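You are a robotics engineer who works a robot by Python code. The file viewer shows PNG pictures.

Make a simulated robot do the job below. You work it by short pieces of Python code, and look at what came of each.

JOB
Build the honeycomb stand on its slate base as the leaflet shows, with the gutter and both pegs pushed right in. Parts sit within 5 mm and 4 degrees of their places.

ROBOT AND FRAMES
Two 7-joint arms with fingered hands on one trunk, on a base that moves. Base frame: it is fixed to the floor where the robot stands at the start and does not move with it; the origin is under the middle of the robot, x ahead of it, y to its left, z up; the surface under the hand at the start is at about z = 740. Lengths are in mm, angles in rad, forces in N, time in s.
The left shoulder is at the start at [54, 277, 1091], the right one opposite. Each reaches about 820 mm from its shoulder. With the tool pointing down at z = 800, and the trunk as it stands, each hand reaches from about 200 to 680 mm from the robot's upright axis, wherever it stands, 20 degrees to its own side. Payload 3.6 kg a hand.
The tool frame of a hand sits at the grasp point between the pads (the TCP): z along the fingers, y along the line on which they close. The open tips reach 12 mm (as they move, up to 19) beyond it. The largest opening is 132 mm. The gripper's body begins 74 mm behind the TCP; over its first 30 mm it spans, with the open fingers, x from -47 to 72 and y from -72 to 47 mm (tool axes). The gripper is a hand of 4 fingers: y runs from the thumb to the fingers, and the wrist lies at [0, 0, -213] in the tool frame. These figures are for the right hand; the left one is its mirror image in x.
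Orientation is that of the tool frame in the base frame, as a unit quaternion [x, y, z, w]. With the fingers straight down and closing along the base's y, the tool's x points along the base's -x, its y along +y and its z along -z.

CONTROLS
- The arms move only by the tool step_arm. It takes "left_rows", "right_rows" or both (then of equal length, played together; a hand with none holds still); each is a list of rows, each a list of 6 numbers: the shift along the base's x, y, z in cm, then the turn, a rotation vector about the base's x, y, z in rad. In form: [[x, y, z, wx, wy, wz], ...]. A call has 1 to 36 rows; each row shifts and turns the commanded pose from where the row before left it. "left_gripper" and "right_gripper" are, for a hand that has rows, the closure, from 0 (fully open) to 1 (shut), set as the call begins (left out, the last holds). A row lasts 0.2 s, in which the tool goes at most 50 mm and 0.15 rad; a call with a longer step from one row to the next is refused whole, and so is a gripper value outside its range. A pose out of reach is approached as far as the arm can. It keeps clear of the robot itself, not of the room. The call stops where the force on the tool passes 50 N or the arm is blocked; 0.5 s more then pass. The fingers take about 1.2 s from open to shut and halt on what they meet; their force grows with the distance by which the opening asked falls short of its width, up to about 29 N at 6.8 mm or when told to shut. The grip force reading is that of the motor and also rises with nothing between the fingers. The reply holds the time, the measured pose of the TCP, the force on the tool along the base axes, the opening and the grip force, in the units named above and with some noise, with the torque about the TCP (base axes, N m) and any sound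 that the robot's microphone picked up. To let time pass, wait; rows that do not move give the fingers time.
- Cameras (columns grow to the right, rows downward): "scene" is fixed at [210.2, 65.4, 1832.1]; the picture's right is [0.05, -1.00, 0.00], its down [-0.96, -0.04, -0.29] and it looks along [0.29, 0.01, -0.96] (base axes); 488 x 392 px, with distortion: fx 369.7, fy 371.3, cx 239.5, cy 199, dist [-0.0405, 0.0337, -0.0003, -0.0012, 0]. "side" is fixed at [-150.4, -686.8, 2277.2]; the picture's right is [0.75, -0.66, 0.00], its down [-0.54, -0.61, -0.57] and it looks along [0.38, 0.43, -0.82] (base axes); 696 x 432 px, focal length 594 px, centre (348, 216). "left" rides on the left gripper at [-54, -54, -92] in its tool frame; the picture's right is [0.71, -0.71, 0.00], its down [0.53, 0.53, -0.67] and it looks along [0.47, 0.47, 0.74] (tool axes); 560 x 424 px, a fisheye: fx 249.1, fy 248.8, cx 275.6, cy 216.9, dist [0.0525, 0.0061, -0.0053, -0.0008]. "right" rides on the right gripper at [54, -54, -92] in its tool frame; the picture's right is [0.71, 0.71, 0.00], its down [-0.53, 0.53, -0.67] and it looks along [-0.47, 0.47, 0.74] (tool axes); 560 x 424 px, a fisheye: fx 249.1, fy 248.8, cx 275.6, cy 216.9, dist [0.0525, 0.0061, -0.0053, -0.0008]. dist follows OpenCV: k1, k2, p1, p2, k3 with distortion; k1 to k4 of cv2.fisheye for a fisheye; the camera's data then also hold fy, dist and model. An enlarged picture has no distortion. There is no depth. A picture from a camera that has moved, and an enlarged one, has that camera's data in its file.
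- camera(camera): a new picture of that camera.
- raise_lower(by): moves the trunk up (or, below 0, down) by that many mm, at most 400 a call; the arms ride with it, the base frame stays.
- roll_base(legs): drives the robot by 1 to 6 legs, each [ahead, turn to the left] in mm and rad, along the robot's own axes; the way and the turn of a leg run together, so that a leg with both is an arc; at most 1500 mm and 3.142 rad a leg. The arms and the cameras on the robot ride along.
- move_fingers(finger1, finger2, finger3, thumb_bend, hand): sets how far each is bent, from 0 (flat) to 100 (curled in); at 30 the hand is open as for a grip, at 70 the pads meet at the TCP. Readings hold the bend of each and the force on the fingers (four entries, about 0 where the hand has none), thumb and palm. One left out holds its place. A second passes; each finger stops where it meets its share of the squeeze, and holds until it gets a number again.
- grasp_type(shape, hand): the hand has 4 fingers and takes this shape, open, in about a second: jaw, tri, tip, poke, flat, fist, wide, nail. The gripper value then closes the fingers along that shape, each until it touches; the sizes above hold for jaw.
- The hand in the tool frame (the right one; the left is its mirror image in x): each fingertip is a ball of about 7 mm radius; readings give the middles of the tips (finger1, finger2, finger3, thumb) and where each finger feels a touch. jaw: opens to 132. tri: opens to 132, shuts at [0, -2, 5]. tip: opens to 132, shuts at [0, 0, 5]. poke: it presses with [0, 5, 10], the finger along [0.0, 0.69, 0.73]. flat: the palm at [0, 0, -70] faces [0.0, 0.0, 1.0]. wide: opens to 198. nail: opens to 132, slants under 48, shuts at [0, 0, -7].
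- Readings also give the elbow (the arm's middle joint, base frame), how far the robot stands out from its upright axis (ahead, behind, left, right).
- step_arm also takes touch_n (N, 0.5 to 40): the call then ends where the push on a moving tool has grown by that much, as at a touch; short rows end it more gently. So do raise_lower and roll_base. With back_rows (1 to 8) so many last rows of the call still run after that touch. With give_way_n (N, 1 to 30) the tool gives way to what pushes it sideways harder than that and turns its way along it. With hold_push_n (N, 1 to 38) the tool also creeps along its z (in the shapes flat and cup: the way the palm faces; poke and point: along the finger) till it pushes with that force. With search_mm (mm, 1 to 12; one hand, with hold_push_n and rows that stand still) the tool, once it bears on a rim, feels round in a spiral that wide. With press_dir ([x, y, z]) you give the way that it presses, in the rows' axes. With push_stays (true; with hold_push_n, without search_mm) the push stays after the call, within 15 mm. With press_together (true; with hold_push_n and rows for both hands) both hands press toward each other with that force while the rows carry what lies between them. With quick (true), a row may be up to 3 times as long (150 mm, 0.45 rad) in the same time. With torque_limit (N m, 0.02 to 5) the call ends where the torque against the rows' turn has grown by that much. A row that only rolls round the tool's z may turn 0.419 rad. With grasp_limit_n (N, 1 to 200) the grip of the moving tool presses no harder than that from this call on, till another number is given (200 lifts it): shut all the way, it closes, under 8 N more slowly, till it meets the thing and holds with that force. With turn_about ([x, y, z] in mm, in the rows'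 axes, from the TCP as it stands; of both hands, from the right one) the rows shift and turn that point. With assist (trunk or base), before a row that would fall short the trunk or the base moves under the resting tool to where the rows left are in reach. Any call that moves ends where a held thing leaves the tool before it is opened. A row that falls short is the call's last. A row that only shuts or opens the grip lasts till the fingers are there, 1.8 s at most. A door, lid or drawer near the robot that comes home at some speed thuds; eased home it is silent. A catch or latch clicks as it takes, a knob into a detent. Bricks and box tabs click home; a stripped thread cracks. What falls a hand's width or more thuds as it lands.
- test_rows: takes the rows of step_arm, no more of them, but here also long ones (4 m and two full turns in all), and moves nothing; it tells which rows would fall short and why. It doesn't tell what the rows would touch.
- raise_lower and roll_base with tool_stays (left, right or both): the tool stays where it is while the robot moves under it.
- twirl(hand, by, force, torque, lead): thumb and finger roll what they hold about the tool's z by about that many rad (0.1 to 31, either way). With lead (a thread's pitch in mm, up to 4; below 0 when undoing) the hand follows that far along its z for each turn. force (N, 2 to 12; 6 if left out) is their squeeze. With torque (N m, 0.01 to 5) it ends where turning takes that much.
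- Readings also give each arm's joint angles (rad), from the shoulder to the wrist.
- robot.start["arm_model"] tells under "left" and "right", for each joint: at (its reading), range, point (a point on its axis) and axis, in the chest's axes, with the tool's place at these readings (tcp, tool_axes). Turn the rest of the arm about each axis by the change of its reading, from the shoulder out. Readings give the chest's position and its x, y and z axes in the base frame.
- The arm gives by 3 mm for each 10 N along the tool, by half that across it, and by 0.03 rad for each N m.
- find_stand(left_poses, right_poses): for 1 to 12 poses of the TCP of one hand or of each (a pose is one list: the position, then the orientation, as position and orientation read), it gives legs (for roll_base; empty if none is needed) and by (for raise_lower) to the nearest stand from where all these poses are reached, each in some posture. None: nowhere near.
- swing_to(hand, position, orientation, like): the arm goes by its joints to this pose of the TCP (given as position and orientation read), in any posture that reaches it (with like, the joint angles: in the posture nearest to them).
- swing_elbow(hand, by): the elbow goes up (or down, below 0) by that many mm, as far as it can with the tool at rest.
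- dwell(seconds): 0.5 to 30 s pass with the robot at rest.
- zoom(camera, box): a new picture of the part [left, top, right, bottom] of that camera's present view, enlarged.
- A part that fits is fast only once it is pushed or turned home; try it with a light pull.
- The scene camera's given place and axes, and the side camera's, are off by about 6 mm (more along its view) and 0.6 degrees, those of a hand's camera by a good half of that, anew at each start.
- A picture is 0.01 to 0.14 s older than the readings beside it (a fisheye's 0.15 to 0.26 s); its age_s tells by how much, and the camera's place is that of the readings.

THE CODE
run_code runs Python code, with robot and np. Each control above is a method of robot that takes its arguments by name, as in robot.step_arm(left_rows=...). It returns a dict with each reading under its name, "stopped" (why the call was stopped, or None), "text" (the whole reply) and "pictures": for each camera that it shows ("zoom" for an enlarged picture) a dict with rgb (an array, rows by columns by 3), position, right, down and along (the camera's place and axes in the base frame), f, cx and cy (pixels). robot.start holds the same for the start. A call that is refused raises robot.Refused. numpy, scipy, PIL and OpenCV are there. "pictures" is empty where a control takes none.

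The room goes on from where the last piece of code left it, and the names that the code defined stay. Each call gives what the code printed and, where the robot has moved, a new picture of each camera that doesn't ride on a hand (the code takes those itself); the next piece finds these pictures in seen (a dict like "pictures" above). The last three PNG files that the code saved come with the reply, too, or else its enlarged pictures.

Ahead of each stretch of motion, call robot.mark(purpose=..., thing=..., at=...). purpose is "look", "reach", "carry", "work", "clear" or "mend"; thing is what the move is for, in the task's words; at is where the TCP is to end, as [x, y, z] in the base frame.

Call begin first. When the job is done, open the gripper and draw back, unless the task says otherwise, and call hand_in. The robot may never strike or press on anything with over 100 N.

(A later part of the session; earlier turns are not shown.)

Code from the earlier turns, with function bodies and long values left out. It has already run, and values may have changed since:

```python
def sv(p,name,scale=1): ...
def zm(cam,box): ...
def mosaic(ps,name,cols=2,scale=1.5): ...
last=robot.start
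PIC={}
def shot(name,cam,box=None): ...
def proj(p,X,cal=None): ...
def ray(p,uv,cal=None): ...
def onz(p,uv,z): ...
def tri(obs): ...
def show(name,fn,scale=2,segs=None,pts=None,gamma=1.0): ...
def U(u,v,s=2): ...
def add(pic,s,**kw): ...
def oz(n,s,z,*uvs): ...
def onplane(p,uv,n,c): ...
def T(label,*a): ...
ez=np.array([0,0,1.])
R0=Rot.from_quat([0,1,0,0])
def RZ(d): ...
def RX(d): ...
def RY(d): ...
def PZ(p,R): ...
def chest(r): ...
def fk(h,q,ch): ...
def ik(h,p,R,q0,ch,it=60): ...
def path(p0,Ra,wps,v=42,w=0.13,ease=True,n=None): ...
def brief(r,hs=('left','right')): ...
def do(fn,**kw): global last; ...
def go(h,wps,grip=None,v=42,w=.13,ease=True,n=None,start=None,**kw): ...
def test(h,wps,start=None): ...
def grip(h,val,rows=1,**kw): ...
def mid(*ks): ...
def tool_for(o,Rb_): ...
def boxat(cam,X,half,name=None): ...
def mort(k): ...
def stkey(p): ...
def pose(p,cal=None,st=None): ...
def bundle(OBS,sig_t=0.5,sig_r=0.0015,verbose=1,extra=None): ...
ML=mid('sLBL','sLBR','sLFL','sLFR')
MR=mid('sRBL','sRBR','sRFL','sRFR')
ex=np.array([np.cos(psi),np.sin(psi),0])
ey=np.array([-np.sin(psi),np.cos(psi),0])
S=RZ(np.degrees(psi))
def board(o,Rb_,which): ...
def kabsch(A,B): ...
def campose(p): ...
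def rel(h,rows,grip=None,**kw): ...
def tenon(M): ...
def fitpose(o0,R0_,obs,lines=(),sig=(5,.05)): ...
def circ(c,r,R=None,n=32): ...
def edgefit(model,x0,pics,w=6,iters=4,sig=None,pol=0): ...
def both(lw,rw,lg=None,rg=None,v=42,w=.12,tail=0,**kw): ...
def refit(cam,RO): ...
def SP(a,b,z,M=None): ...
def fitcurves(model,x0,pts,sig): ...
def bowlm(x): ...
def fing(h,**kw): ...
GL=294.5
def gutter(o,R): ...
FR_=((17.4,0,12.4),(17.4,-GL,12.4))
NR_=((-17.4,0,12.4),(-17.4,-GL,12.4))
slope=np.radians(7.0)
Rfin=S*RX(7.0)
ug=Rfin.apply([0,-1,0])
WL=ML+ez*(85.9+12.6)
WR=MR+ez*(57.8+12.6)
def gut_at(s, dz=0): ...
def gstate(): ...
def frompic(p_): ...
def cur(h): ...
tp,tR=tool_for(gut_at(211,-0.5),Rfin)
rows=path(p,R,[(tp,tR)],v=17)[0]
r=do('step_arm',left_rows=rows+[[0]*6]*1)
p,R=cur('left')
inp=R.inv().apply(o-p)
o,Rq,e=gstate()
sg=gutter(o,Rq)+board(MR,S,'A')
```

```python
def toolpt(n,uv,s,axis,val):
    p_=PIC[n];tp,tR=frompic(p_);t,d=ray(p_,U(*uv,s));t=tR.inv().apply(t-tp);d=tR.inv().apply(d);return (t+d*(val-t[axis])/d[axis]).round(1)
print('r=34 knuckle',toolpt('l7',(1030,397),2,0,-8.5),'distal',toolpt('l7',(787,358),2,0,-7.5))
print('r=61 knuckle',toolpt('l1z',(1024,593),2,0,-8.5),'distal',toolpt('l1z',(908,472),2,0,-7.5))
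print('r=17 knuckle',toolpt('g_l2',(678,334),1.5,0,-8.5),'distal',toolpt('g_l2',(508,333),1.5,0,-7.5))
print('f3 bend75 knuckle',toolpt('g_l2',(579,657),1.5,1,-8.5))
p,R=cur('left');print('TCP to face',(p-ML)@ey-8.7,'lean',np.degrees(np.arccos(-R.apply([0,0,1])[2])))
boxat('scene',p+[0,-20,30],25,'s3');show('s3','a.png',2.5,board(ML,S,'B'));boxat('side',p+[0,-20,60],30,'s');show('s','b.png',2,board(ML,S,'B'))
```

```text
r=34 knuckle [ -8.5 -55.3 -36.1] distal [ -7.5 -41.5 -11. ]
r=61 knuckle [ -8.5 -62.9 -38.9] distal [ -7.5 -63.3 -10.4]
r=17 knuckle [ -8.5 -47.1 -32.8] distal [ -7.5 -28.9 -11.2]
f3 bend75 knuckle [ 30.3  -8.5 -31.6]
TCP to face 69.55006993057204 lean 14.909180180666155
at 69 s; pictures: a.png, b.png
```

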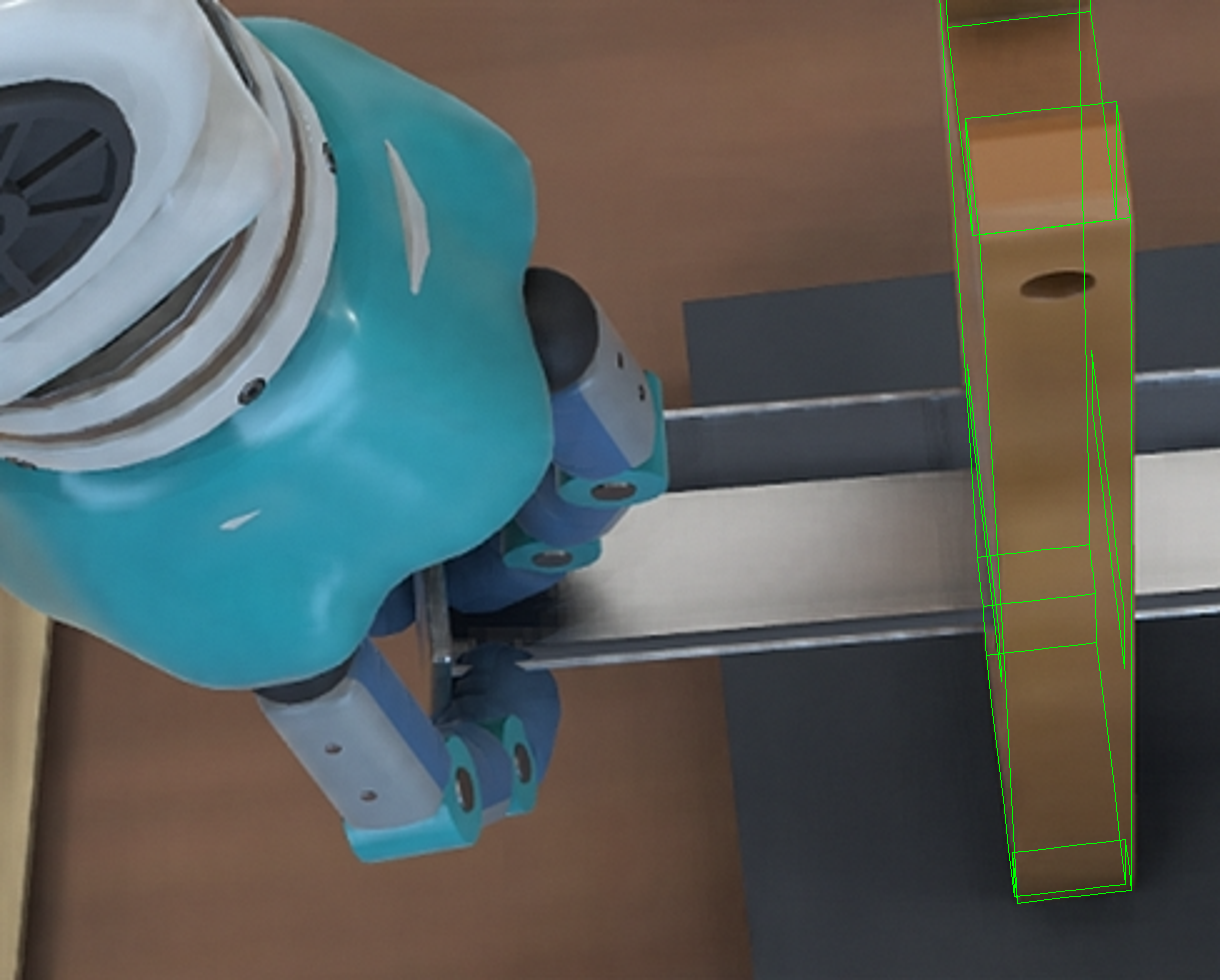

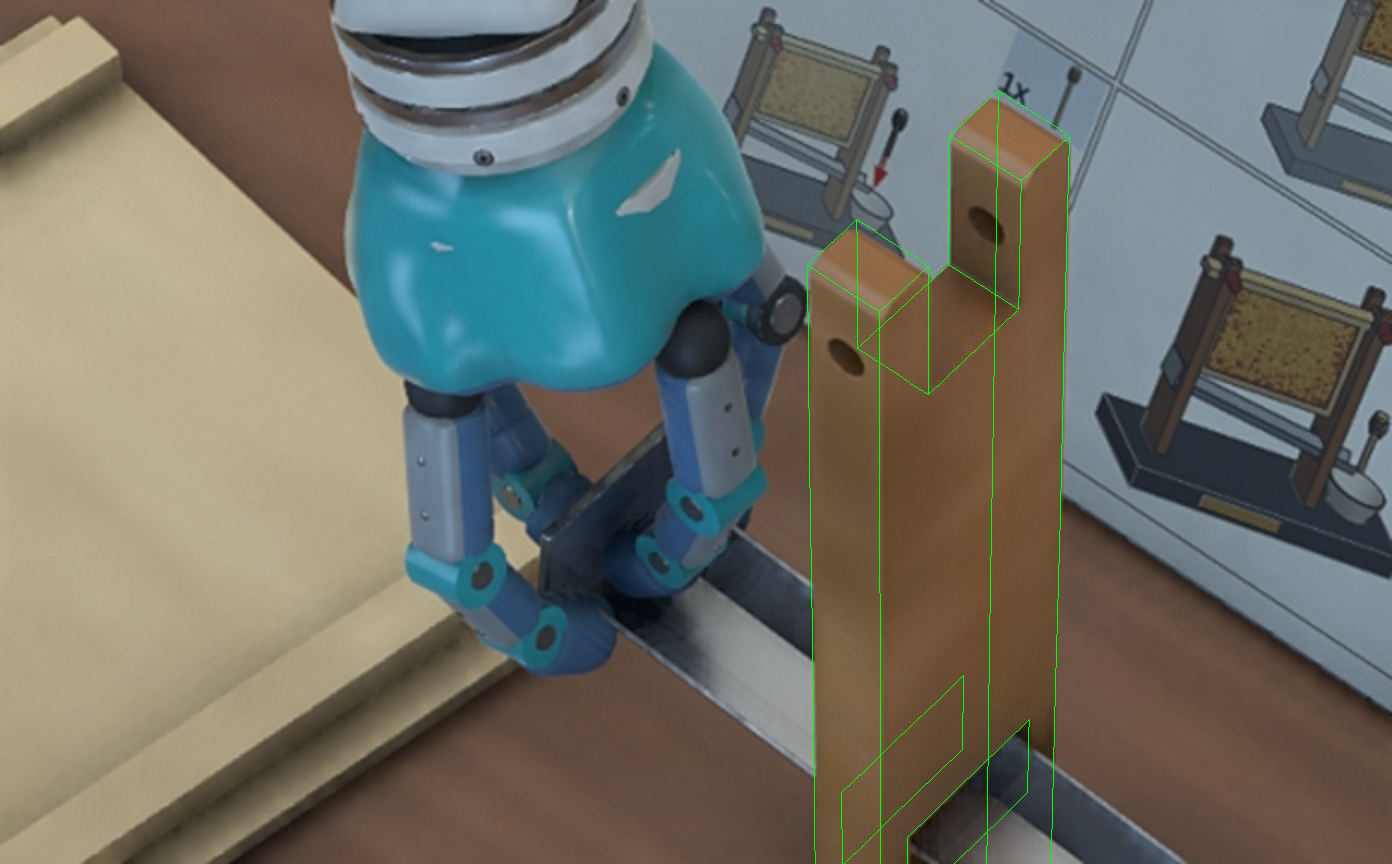

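```python
w=np.radians(.3)*ex
r=rel('left',[np.r_[ug*3-ez*2,w],ug*4-ez*1.8,ug*3,ug*3,ug*3,ug*3,ug*3.5-ez*1.0],touch_n=3)
o,Rq,e=gstate();sg=gutter(o,Rq)+board(MR,S,'A')
p,R=cur('left');print('TCP to face',(p-ML)@ey-8.7,(np.array(last['left_position'])-ML)@ey-8.7)
boxat('scene',WR+ey*25,20,'g_sc');boxat('side',WR+ey*5,18,'g_sd');boxat('right',WR+ey*5,28,'g_r')
show('g_sc','a.png',2,sg);show('g_sd','b.png',2,sg);show('g_r','c.png',1.5,sg)
```

```text
t 70.9 stopped None
left [527.6, 140.0, 876.0] [ 0.745 -0.654  0.093  0.089] F [0.1, -1.1, -1.8] T [0.17, 0.01, -0.02] w 23.8 g 28.9
   q [1.311, 0.778, -1.0, 1.518, -1.59, 1.491, 1.094] elbow [333.8, 411.6, 1046.6]
tip past left centre 230.0 axis offset at L,R [[np.float64(-0.26), np.float64(-3.75)], [np.float64(0.67), np.float64(-0.87)]] rot [-0.733 -0.174  0.231]
TCP to face 47.44516324781924 48.17438114135848
at 71 s; pictures: scene, side, a.png, b.png, c.png
```

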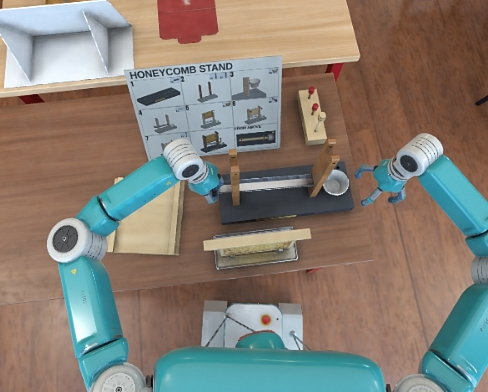

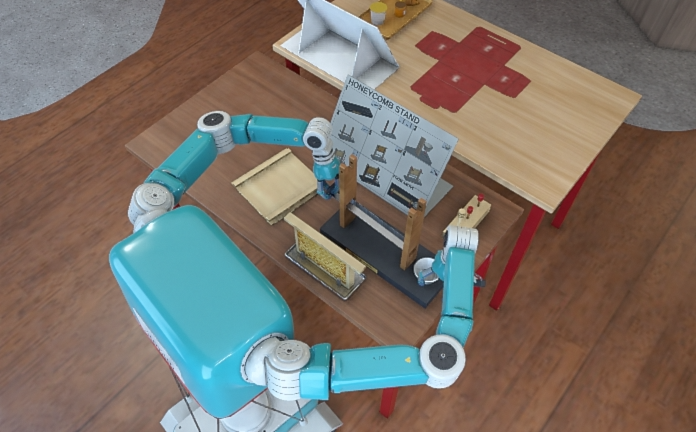

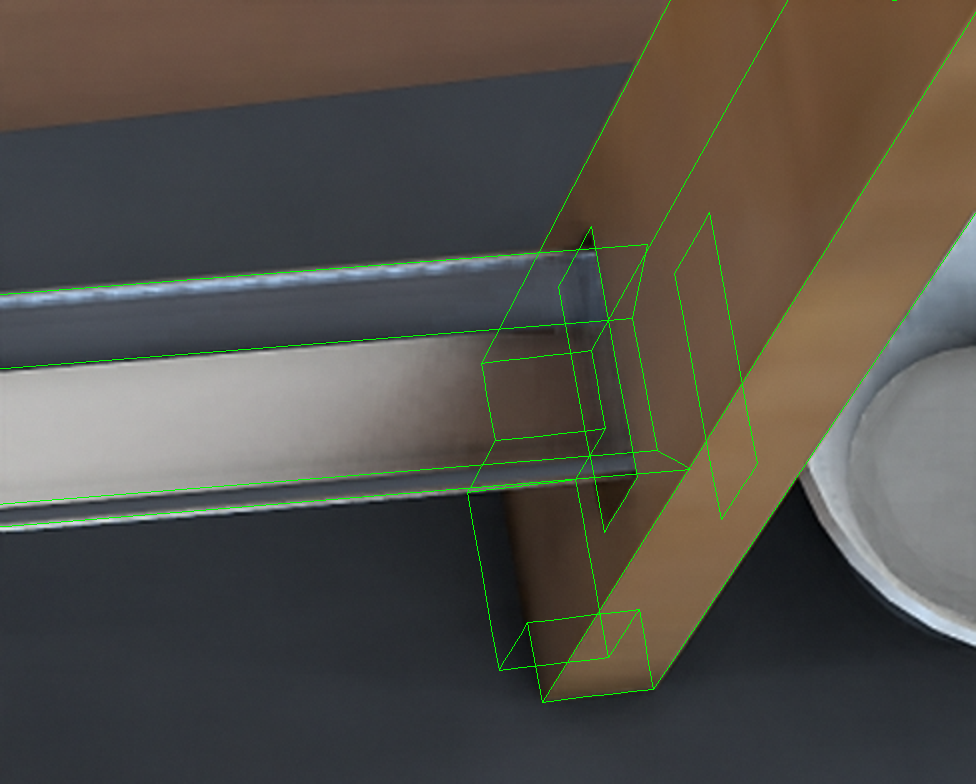

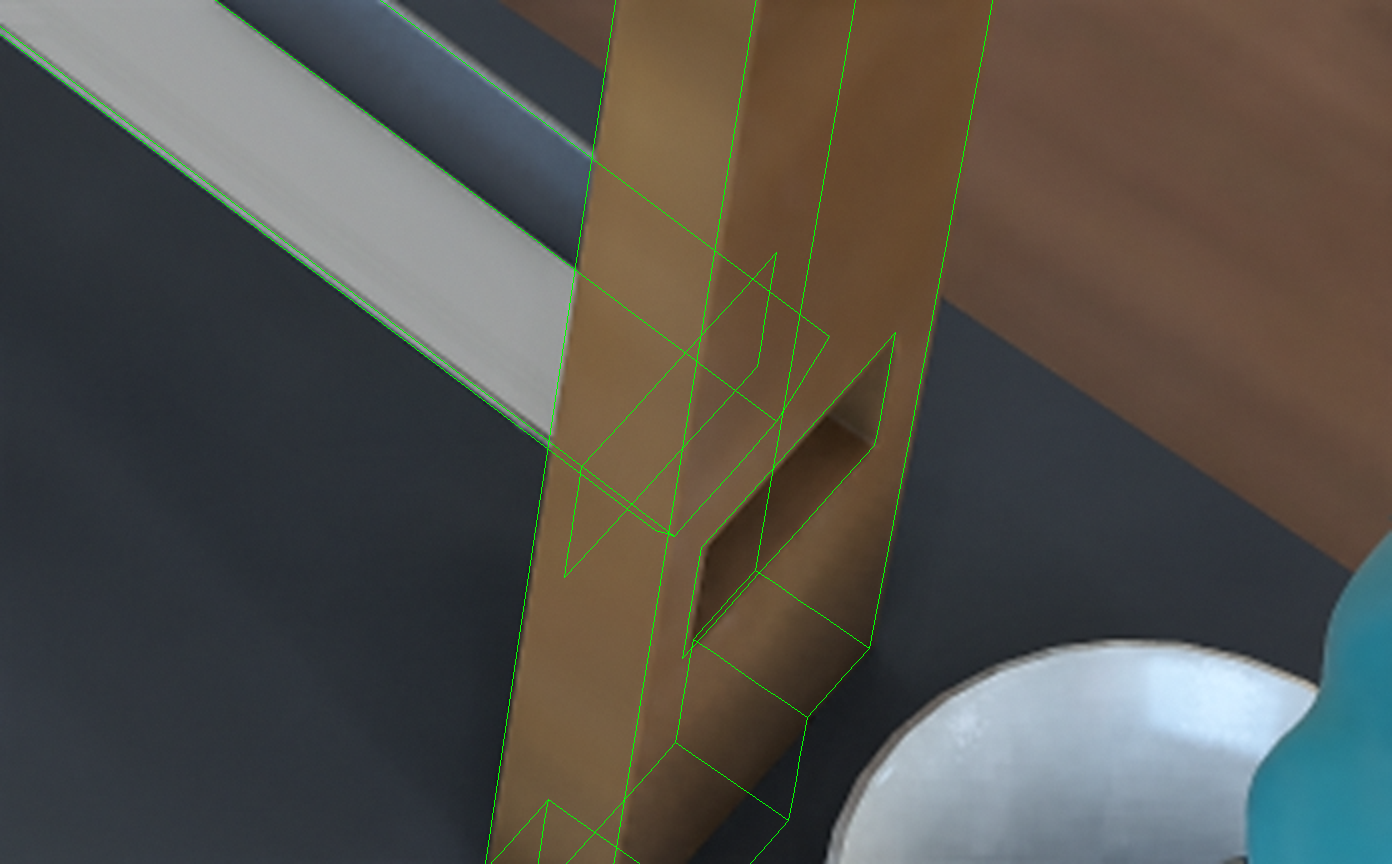

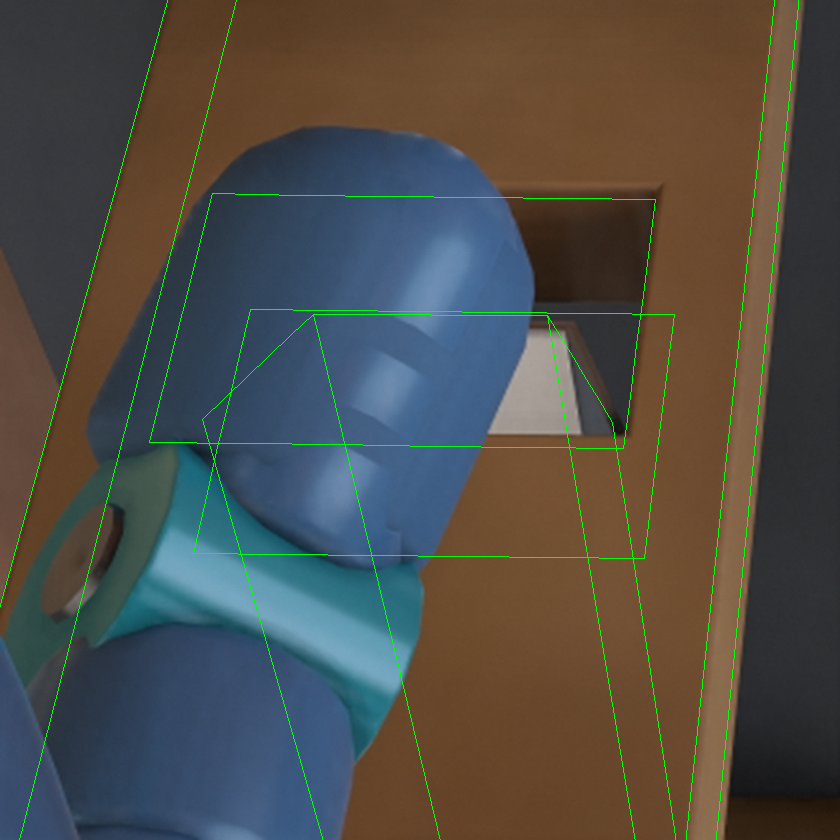

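```python
r=grip('left',0.795,rows=3);print(r.get('left_touch'))
p,R=cur('left');print('TCP to face',(p-ML)@ey-8.7)
boxat('scene',p+[0,-20,30],25,'s3');show('s3','a.png',2.5,board(ML,S,'B')+gutter(o,Rq));boxat('side',p+[0,-20,20],25,'s');show('s','b.png',2,board(ML,S,'B')+gutter(o,Rq))
boxat('right',WR+ey*5,28,'g_r');show('g_r','c.png',1.5,sg)
```

```text
t 72.0 stopped None
left [527.7, 140.4, 877.2] [ 0.745 -0.654  0.093  0.089] F [-0.7, -0.7, 0.2] T [-0.01, 0.0, 0.02] w 26.8 g 0.1
   q [1.312, 0.777, -1.0, 1.517, -1.588, 1.492, 1.096] elbow [333.7, 408.1, 1048.6]
  tips [[-15.8, -0.2, 3.2], [0.8, 21.9, 5.0], [-0.3, 0.4, 0.1], [-0.9, -20.1, 3.8]] [65.0, 61.0, 74.0, 60.0] [1.9, 1.5, 0.7, 0.0, 1.3, 0.0]
[[-11.0, -0.8, 4.4], [-1.3, 20.8, 1.6], [-4.3, -0.6, 0.3], [-0.9, -17.5, -1.0]]
TCP to face 47.174389322147945
at 72 s; pictures: scene, side, a.png, b.png, c.png
```

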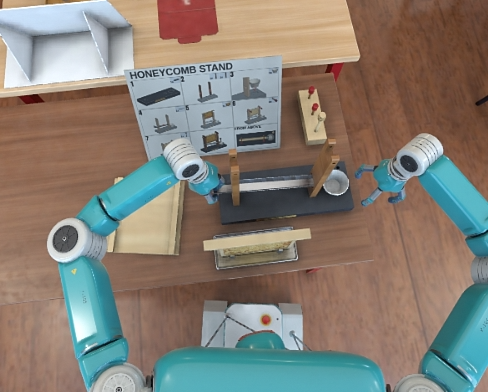

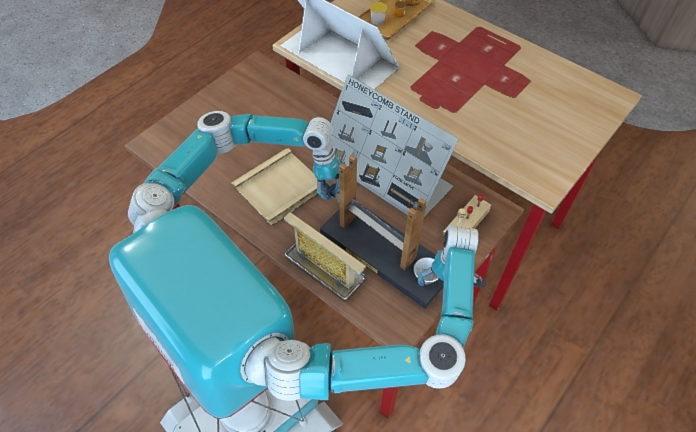

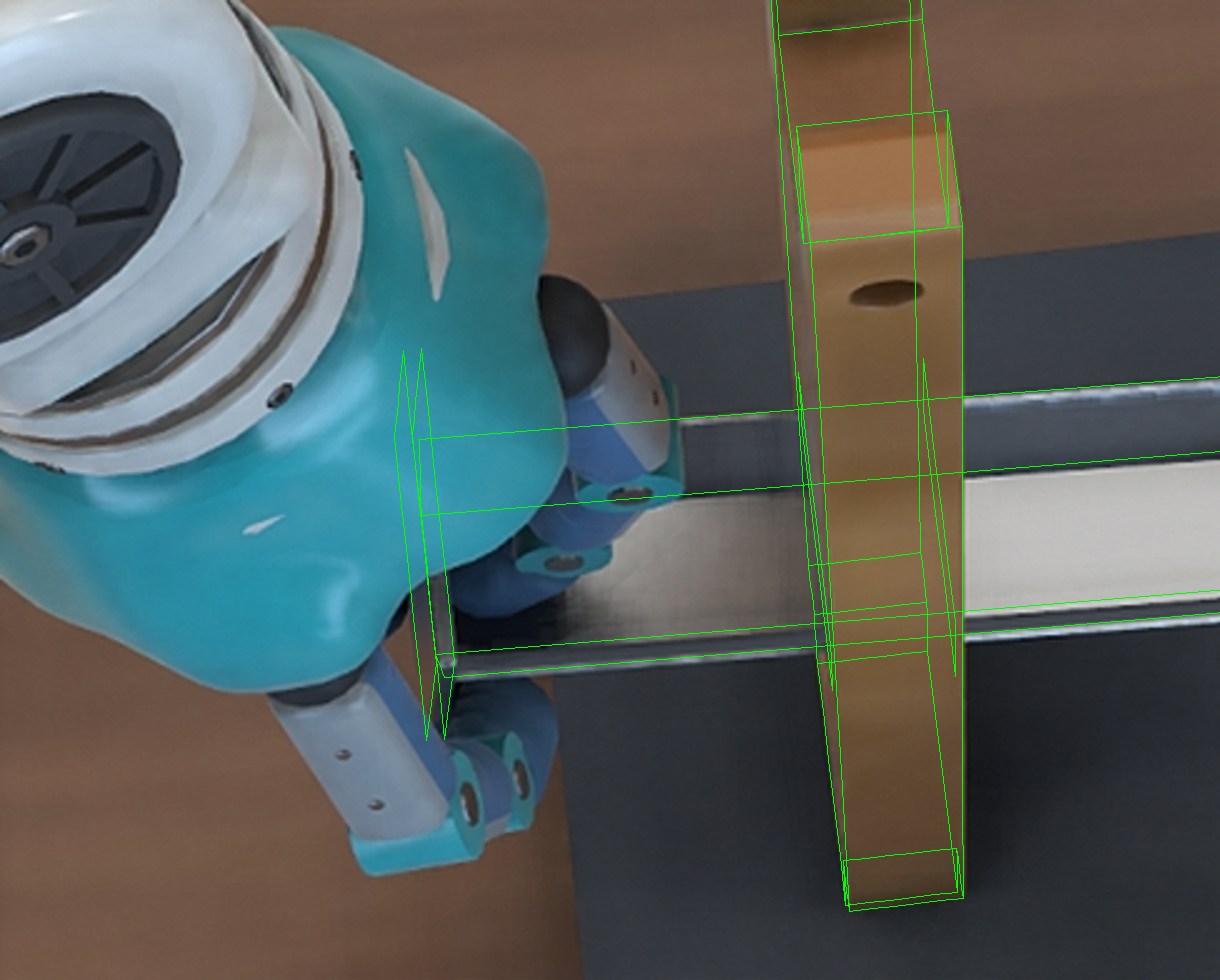

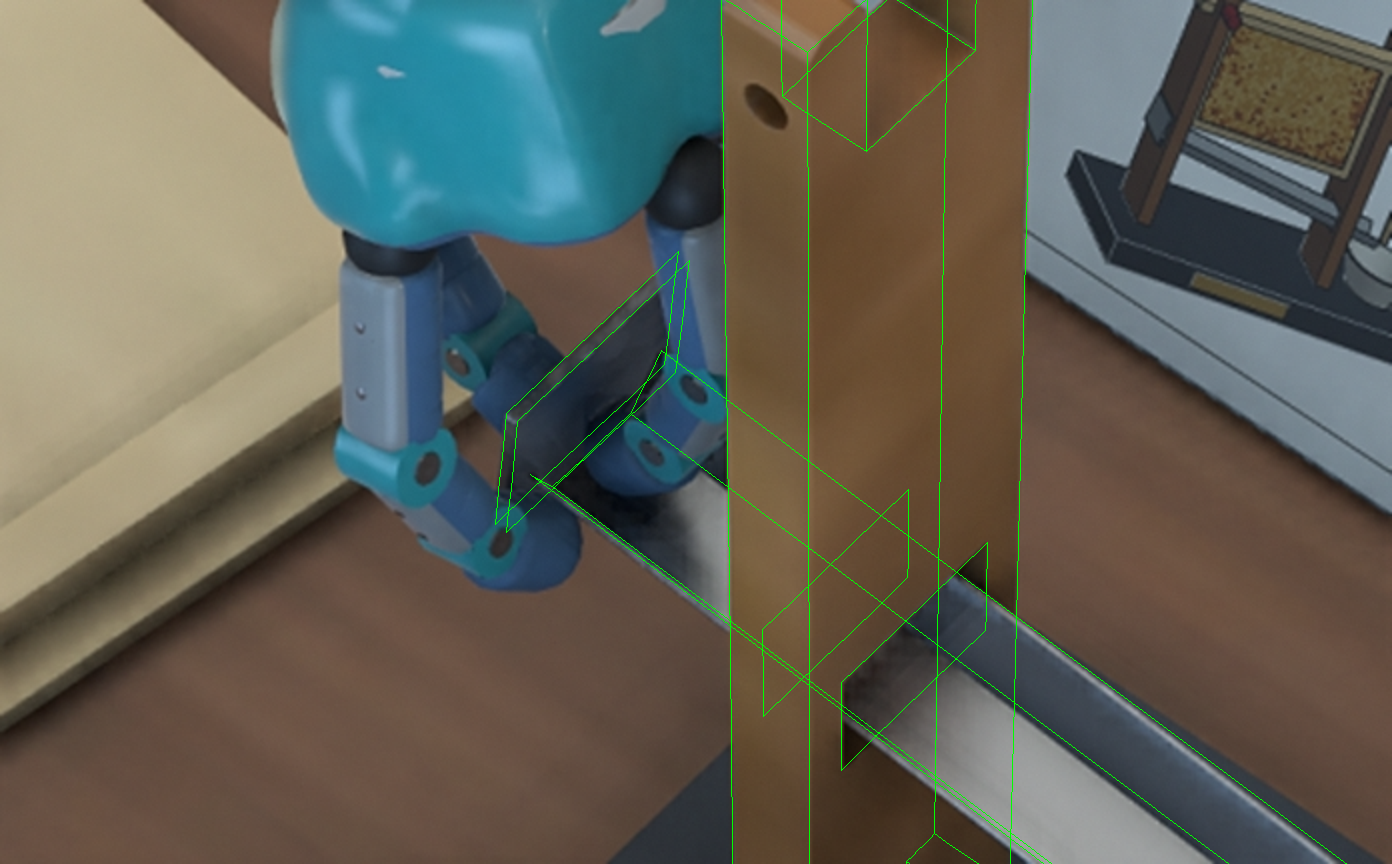

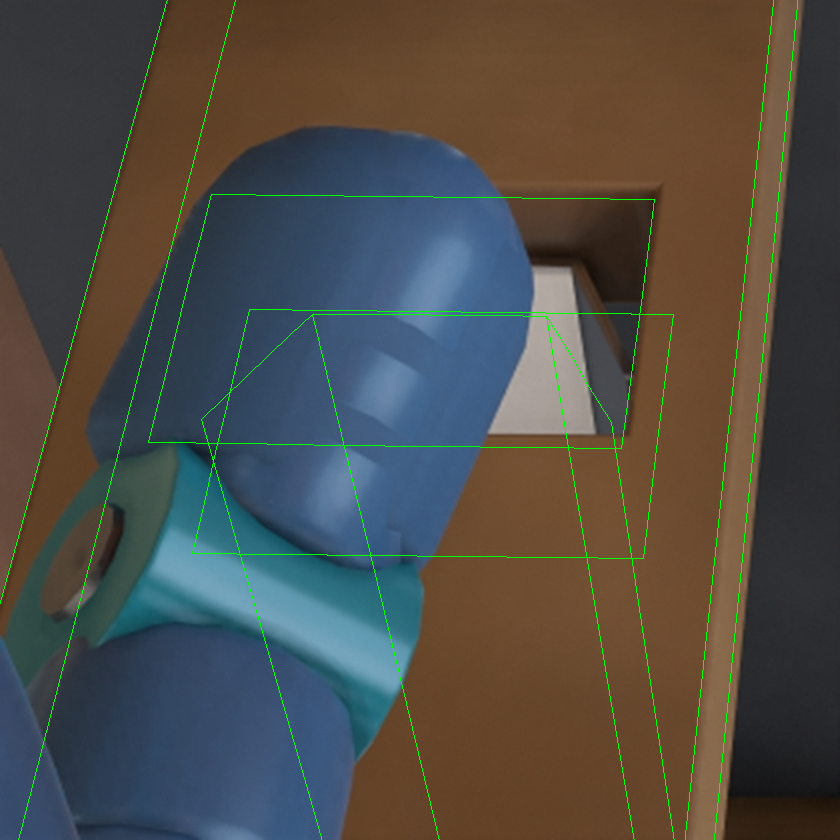

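```python
robot.mark(purpose='clear',thing='gutter',at=(cur('left')[0]+ez*36).round(1).tolist())
r=fing('left',finger1=54,finger2=54,thumb_bend=54,finger3=67)
print(r['left_fingertips'])
boxat('scene',p+[0,-20,30],25,'s3');show('s3','a.png',2.5,board(ML,S,'B')+gutter(o,Rq));boxat('side',p+[0,-20,20],25,'s');show('s','b.png',2,board(ML,S,'B')+gutter(o,Rq))
boxat('right',WR+ey*5,28,'g_r');show('g_r','c.png',1.5,sg)
```

```text
t 73.3 stopped None
left [527.6, 140.5, 877.1] [ 0.746 -0.654  0.092  0.09 ] F [0.3, -0.9, 1.2] T [-0.03, 0.0, 0.03] w 31.3 g 0.7
   q [1.311, 0.777, -1.0, 1.517, -1.588, 1.491, 1.094] elbow [331.3, 412.3, 1048.2]
  bend [54.0, 54.0, 66.0, 54.0] F [0.1, 0.1, 0.9, 0.1, 0.1, 0.0]
[[523.8, 170.2, 865.5], [495.2, 133.3, 875.8], [529.1, 124.9, 877.2], [559.7, 141.2, 874.5]] [None, None, [12.2, -2.8, 12.8], None]
[[-33.8, -0.5, 5.3], [0.6, 32.7, 4.2], [13.3, 0.1, 5.7], [0.9, -32.3, 4.8]]
at 73 s; pictures: scene, side, a.png, b.png, c.png
```

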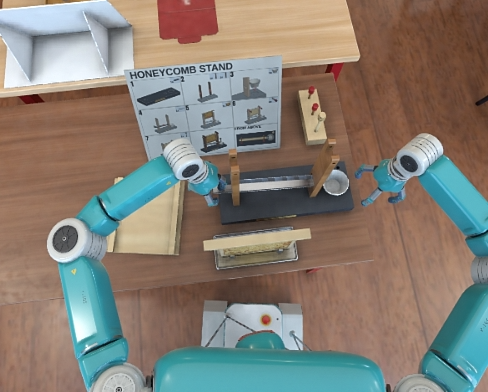

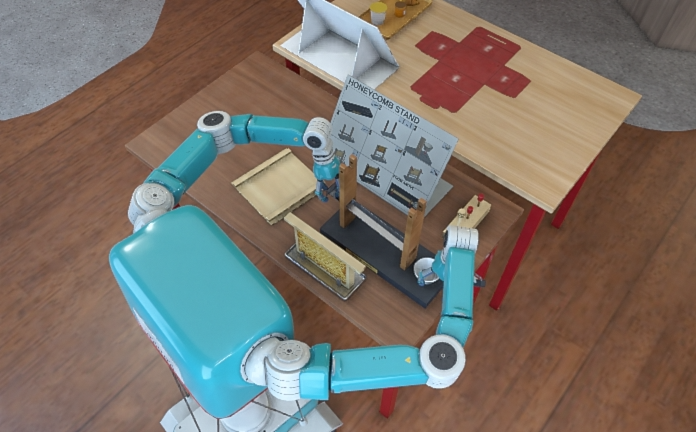

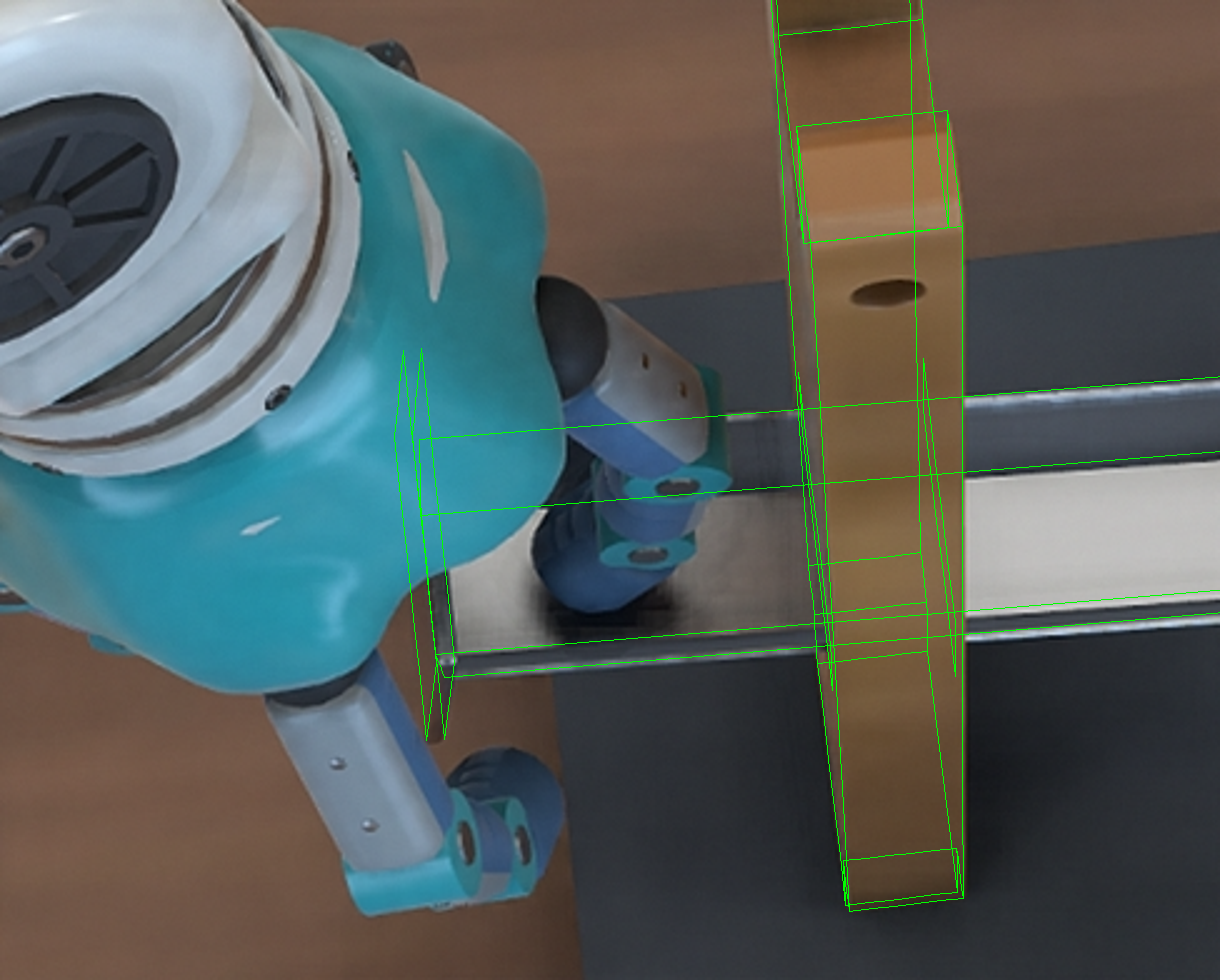

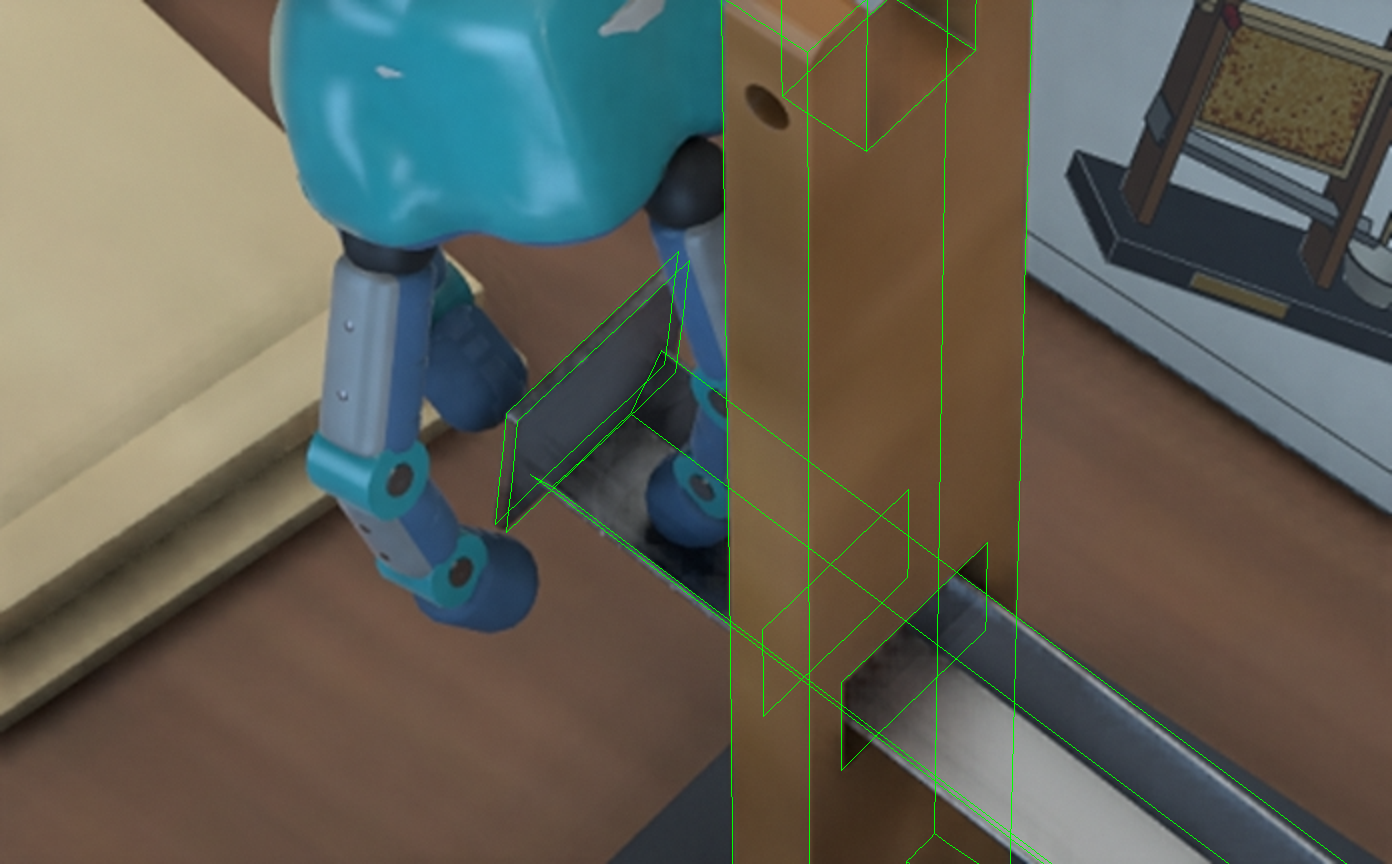

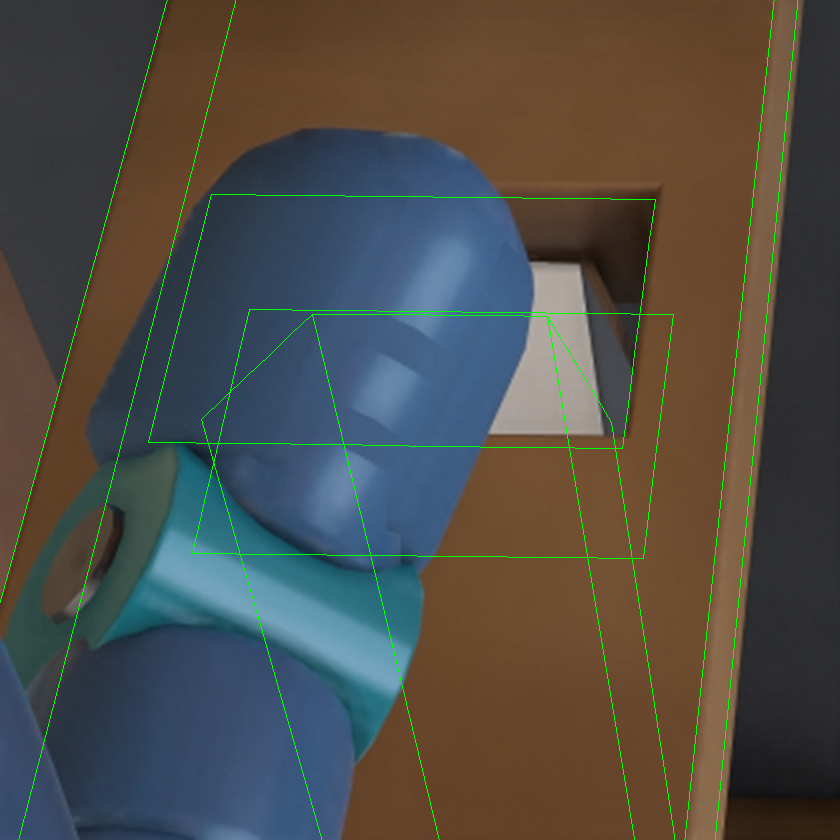

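```python
p,R=cur('left');fb=np.array([12.5,0,5.0])
def ballpose(b,z,lean):
    Rt=S*RX(-lean)*RZ(90)*R0;c=ML*[1,1,0]+ey*(8.7+b)+ez*z;return (c-Rt.apply(fb),Rt)
print(S.inv().apply(p+R.apply(fb)-ML*[1,1,0])-[0,8.7,0])
wps=[ballpose(33.5,899,16),ballpose(39,920,22),ballpose(62,924,33),ballpose(80,903,45),ballpose(72,883,50)]
rows,X,Q=path(p,R,wps,v=14,w=.09);print(len(rows));print(np.array([S.inv().apply(x+q.apply(fb)-ML*[1,1,0])-[0,8.7,0] for x,q in zip(X,Q)]).round(1))
robot.mark(purpose='reach',thing="gutter's end plate",at=wps[-1][0].round(1).tolist())
r=do('step_arm',left_rows=rows);brief(r,('left',))
p,R=cur('left');b=S.inv().apply(p+R.apply(fb)-ML*[1,1,0])-[0,8.7,0];print(b)
boxat('scene',p+[0,-20,10],25,'s3');show('s3','a.png',2.5,board(ML,S,'B')+gutter(o,Rq));boxat('side',p+[0,-20,10],25,'s');show('s','b.png',2,board(ML,S,'B')+gutter(o,Rq))
```

```text
[ -1.48   33.967 877.674]
11
[[ -1.5  34.  877.7]
 [ -1.   33.8 881.8]
 [ -0.2  33.5 893.8]
 [ -0.   34.7 909.4]
 [ -0.   39.7 920.3]
 [ -0.   49.7 922.4]
 [ -0.   61.2 923.9]
 [ -0.   70.7 919.8]
 [  0.   78.6 908.6]
 [  0.   79.4 897.5]
 [  0.   74.6 886.8]
 [  0.   72.  883. ]]
t 75.9 stopped None
left [522.6, 177.4, 873.4] [ 0.689 -0.59   0.32   0.273] F [-0.1, 0.5, 0.0] T [0.01, 0.0, -0.02] w 32.2 g 0.1
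   q [0.874, 0.955, -0.668, 1.618, -1.299, 1.108, 0.717] elbow [255.4, 490.8, 974.2]
[  0.231  72.734 881.481]
at 76 s; pictures: scene, side, a.png, b.png
```

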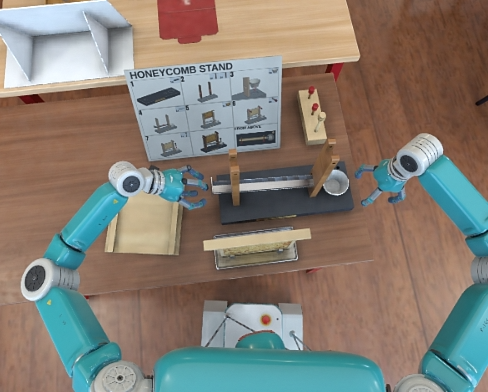

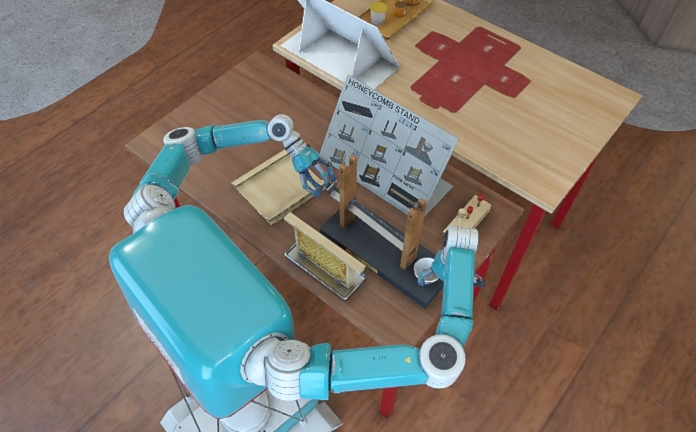

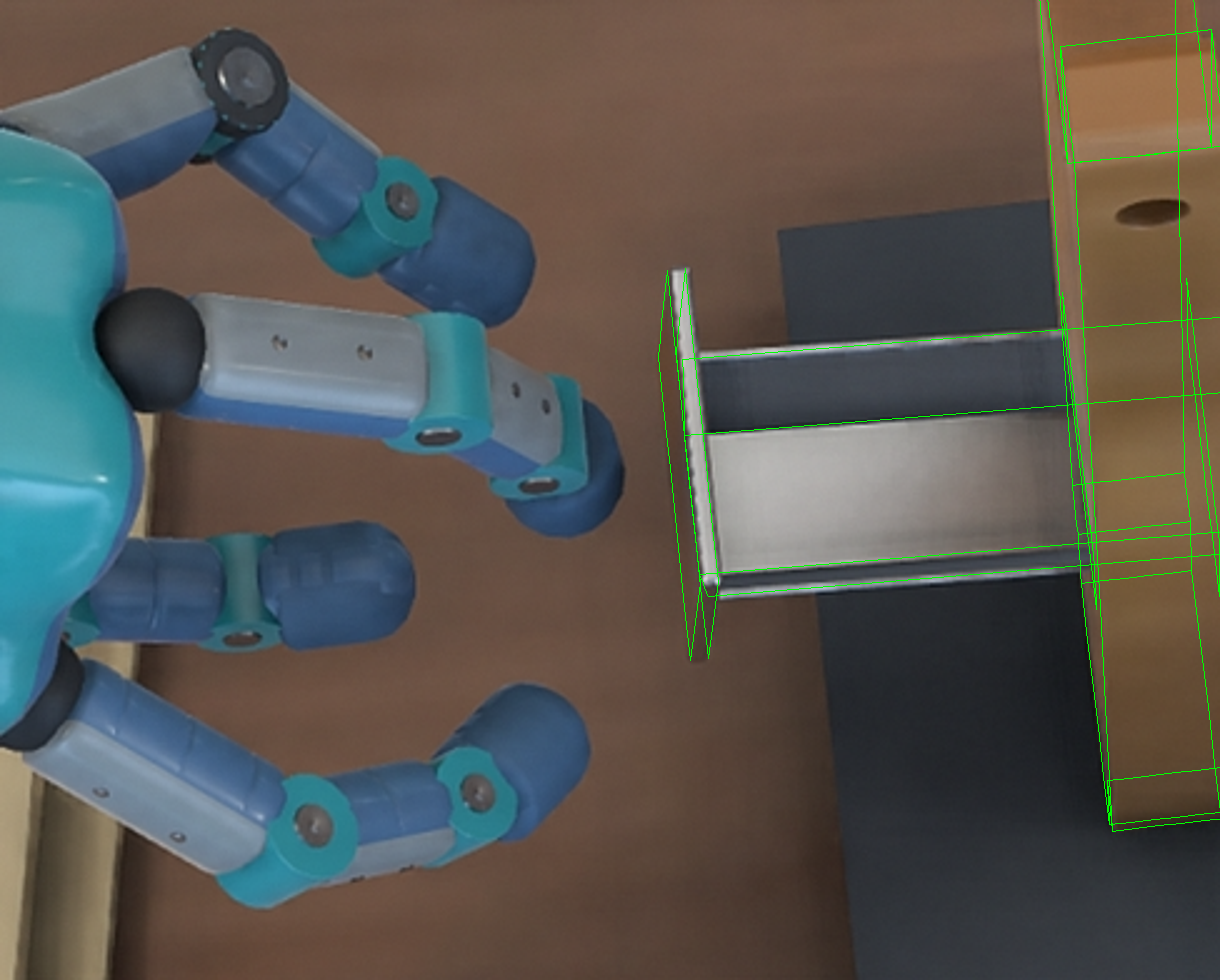

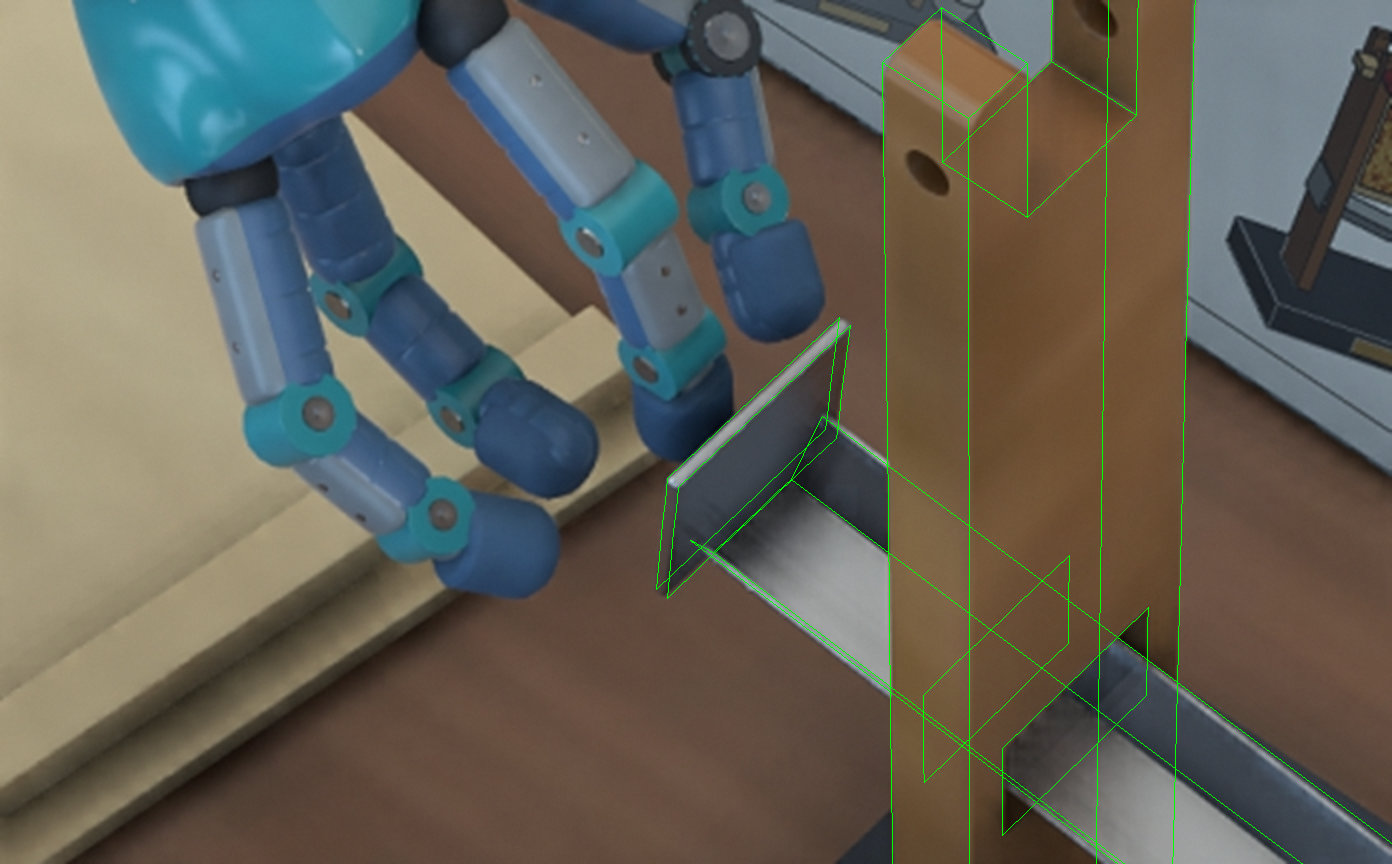

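```python
robot.mark(purpose='work',thing='gutter pushed right in',at=ballpose(12,874.5,50)[0].round(1).tolist())
r=rel('left',[ug*5]*11+[ug*3,ug*2,ug*2,ug*2,ug*1.5],touch_n=4.5);print(r['left_finger forces'],r.get('left_touch'))
p,R=cur('left');b=S.inv().apply(p+R.apply(fb)-ML*[1,1,0])-[0,8.7,0];print(b)
# seated pose: bottom on the downhill edge of the left sill, plate's top edge on the face
e0=ML-ey*8.7+ez*85.9
d_=(17.4+34.8*np.sin(slope))/np.cos(slope); oF=e0-ug*d_
sg=gutter(oF,Rfin)
boxat('scene',p+[0,-20,10],25,'s3');show('s3','a.png',2.5,sg);boxat('side',WR,25,'s');show('s','b.png',2,sg)
boxat('left',oF+ez*20,70,'g_l');show('g_l','c.png',2,sg+board(ML,S,'B'))
```

```text
t 79.6 stopped None
left [534.6, 112.6, 865.6] [ 0.689 -0.59   0.32   0.272] F [0.7, 1.7, 1.0] T [-0.04, 0.02, -0.01] w 32.2 g 1.0
   q [0.96, 0.822, -0.757, 1.581, -1.407, 1.047, 0.826] elbow [284.3, 454.8, 970.1]
[0.0, 0.1, 1.5, 0.1, 0.1, 0.0] [None, None, [14.9, -0.5, 11.4], None]
[ -0.639   8.222 871.749]
at 80 s; pictures: scene, side, a.png, b.png, c.png
```

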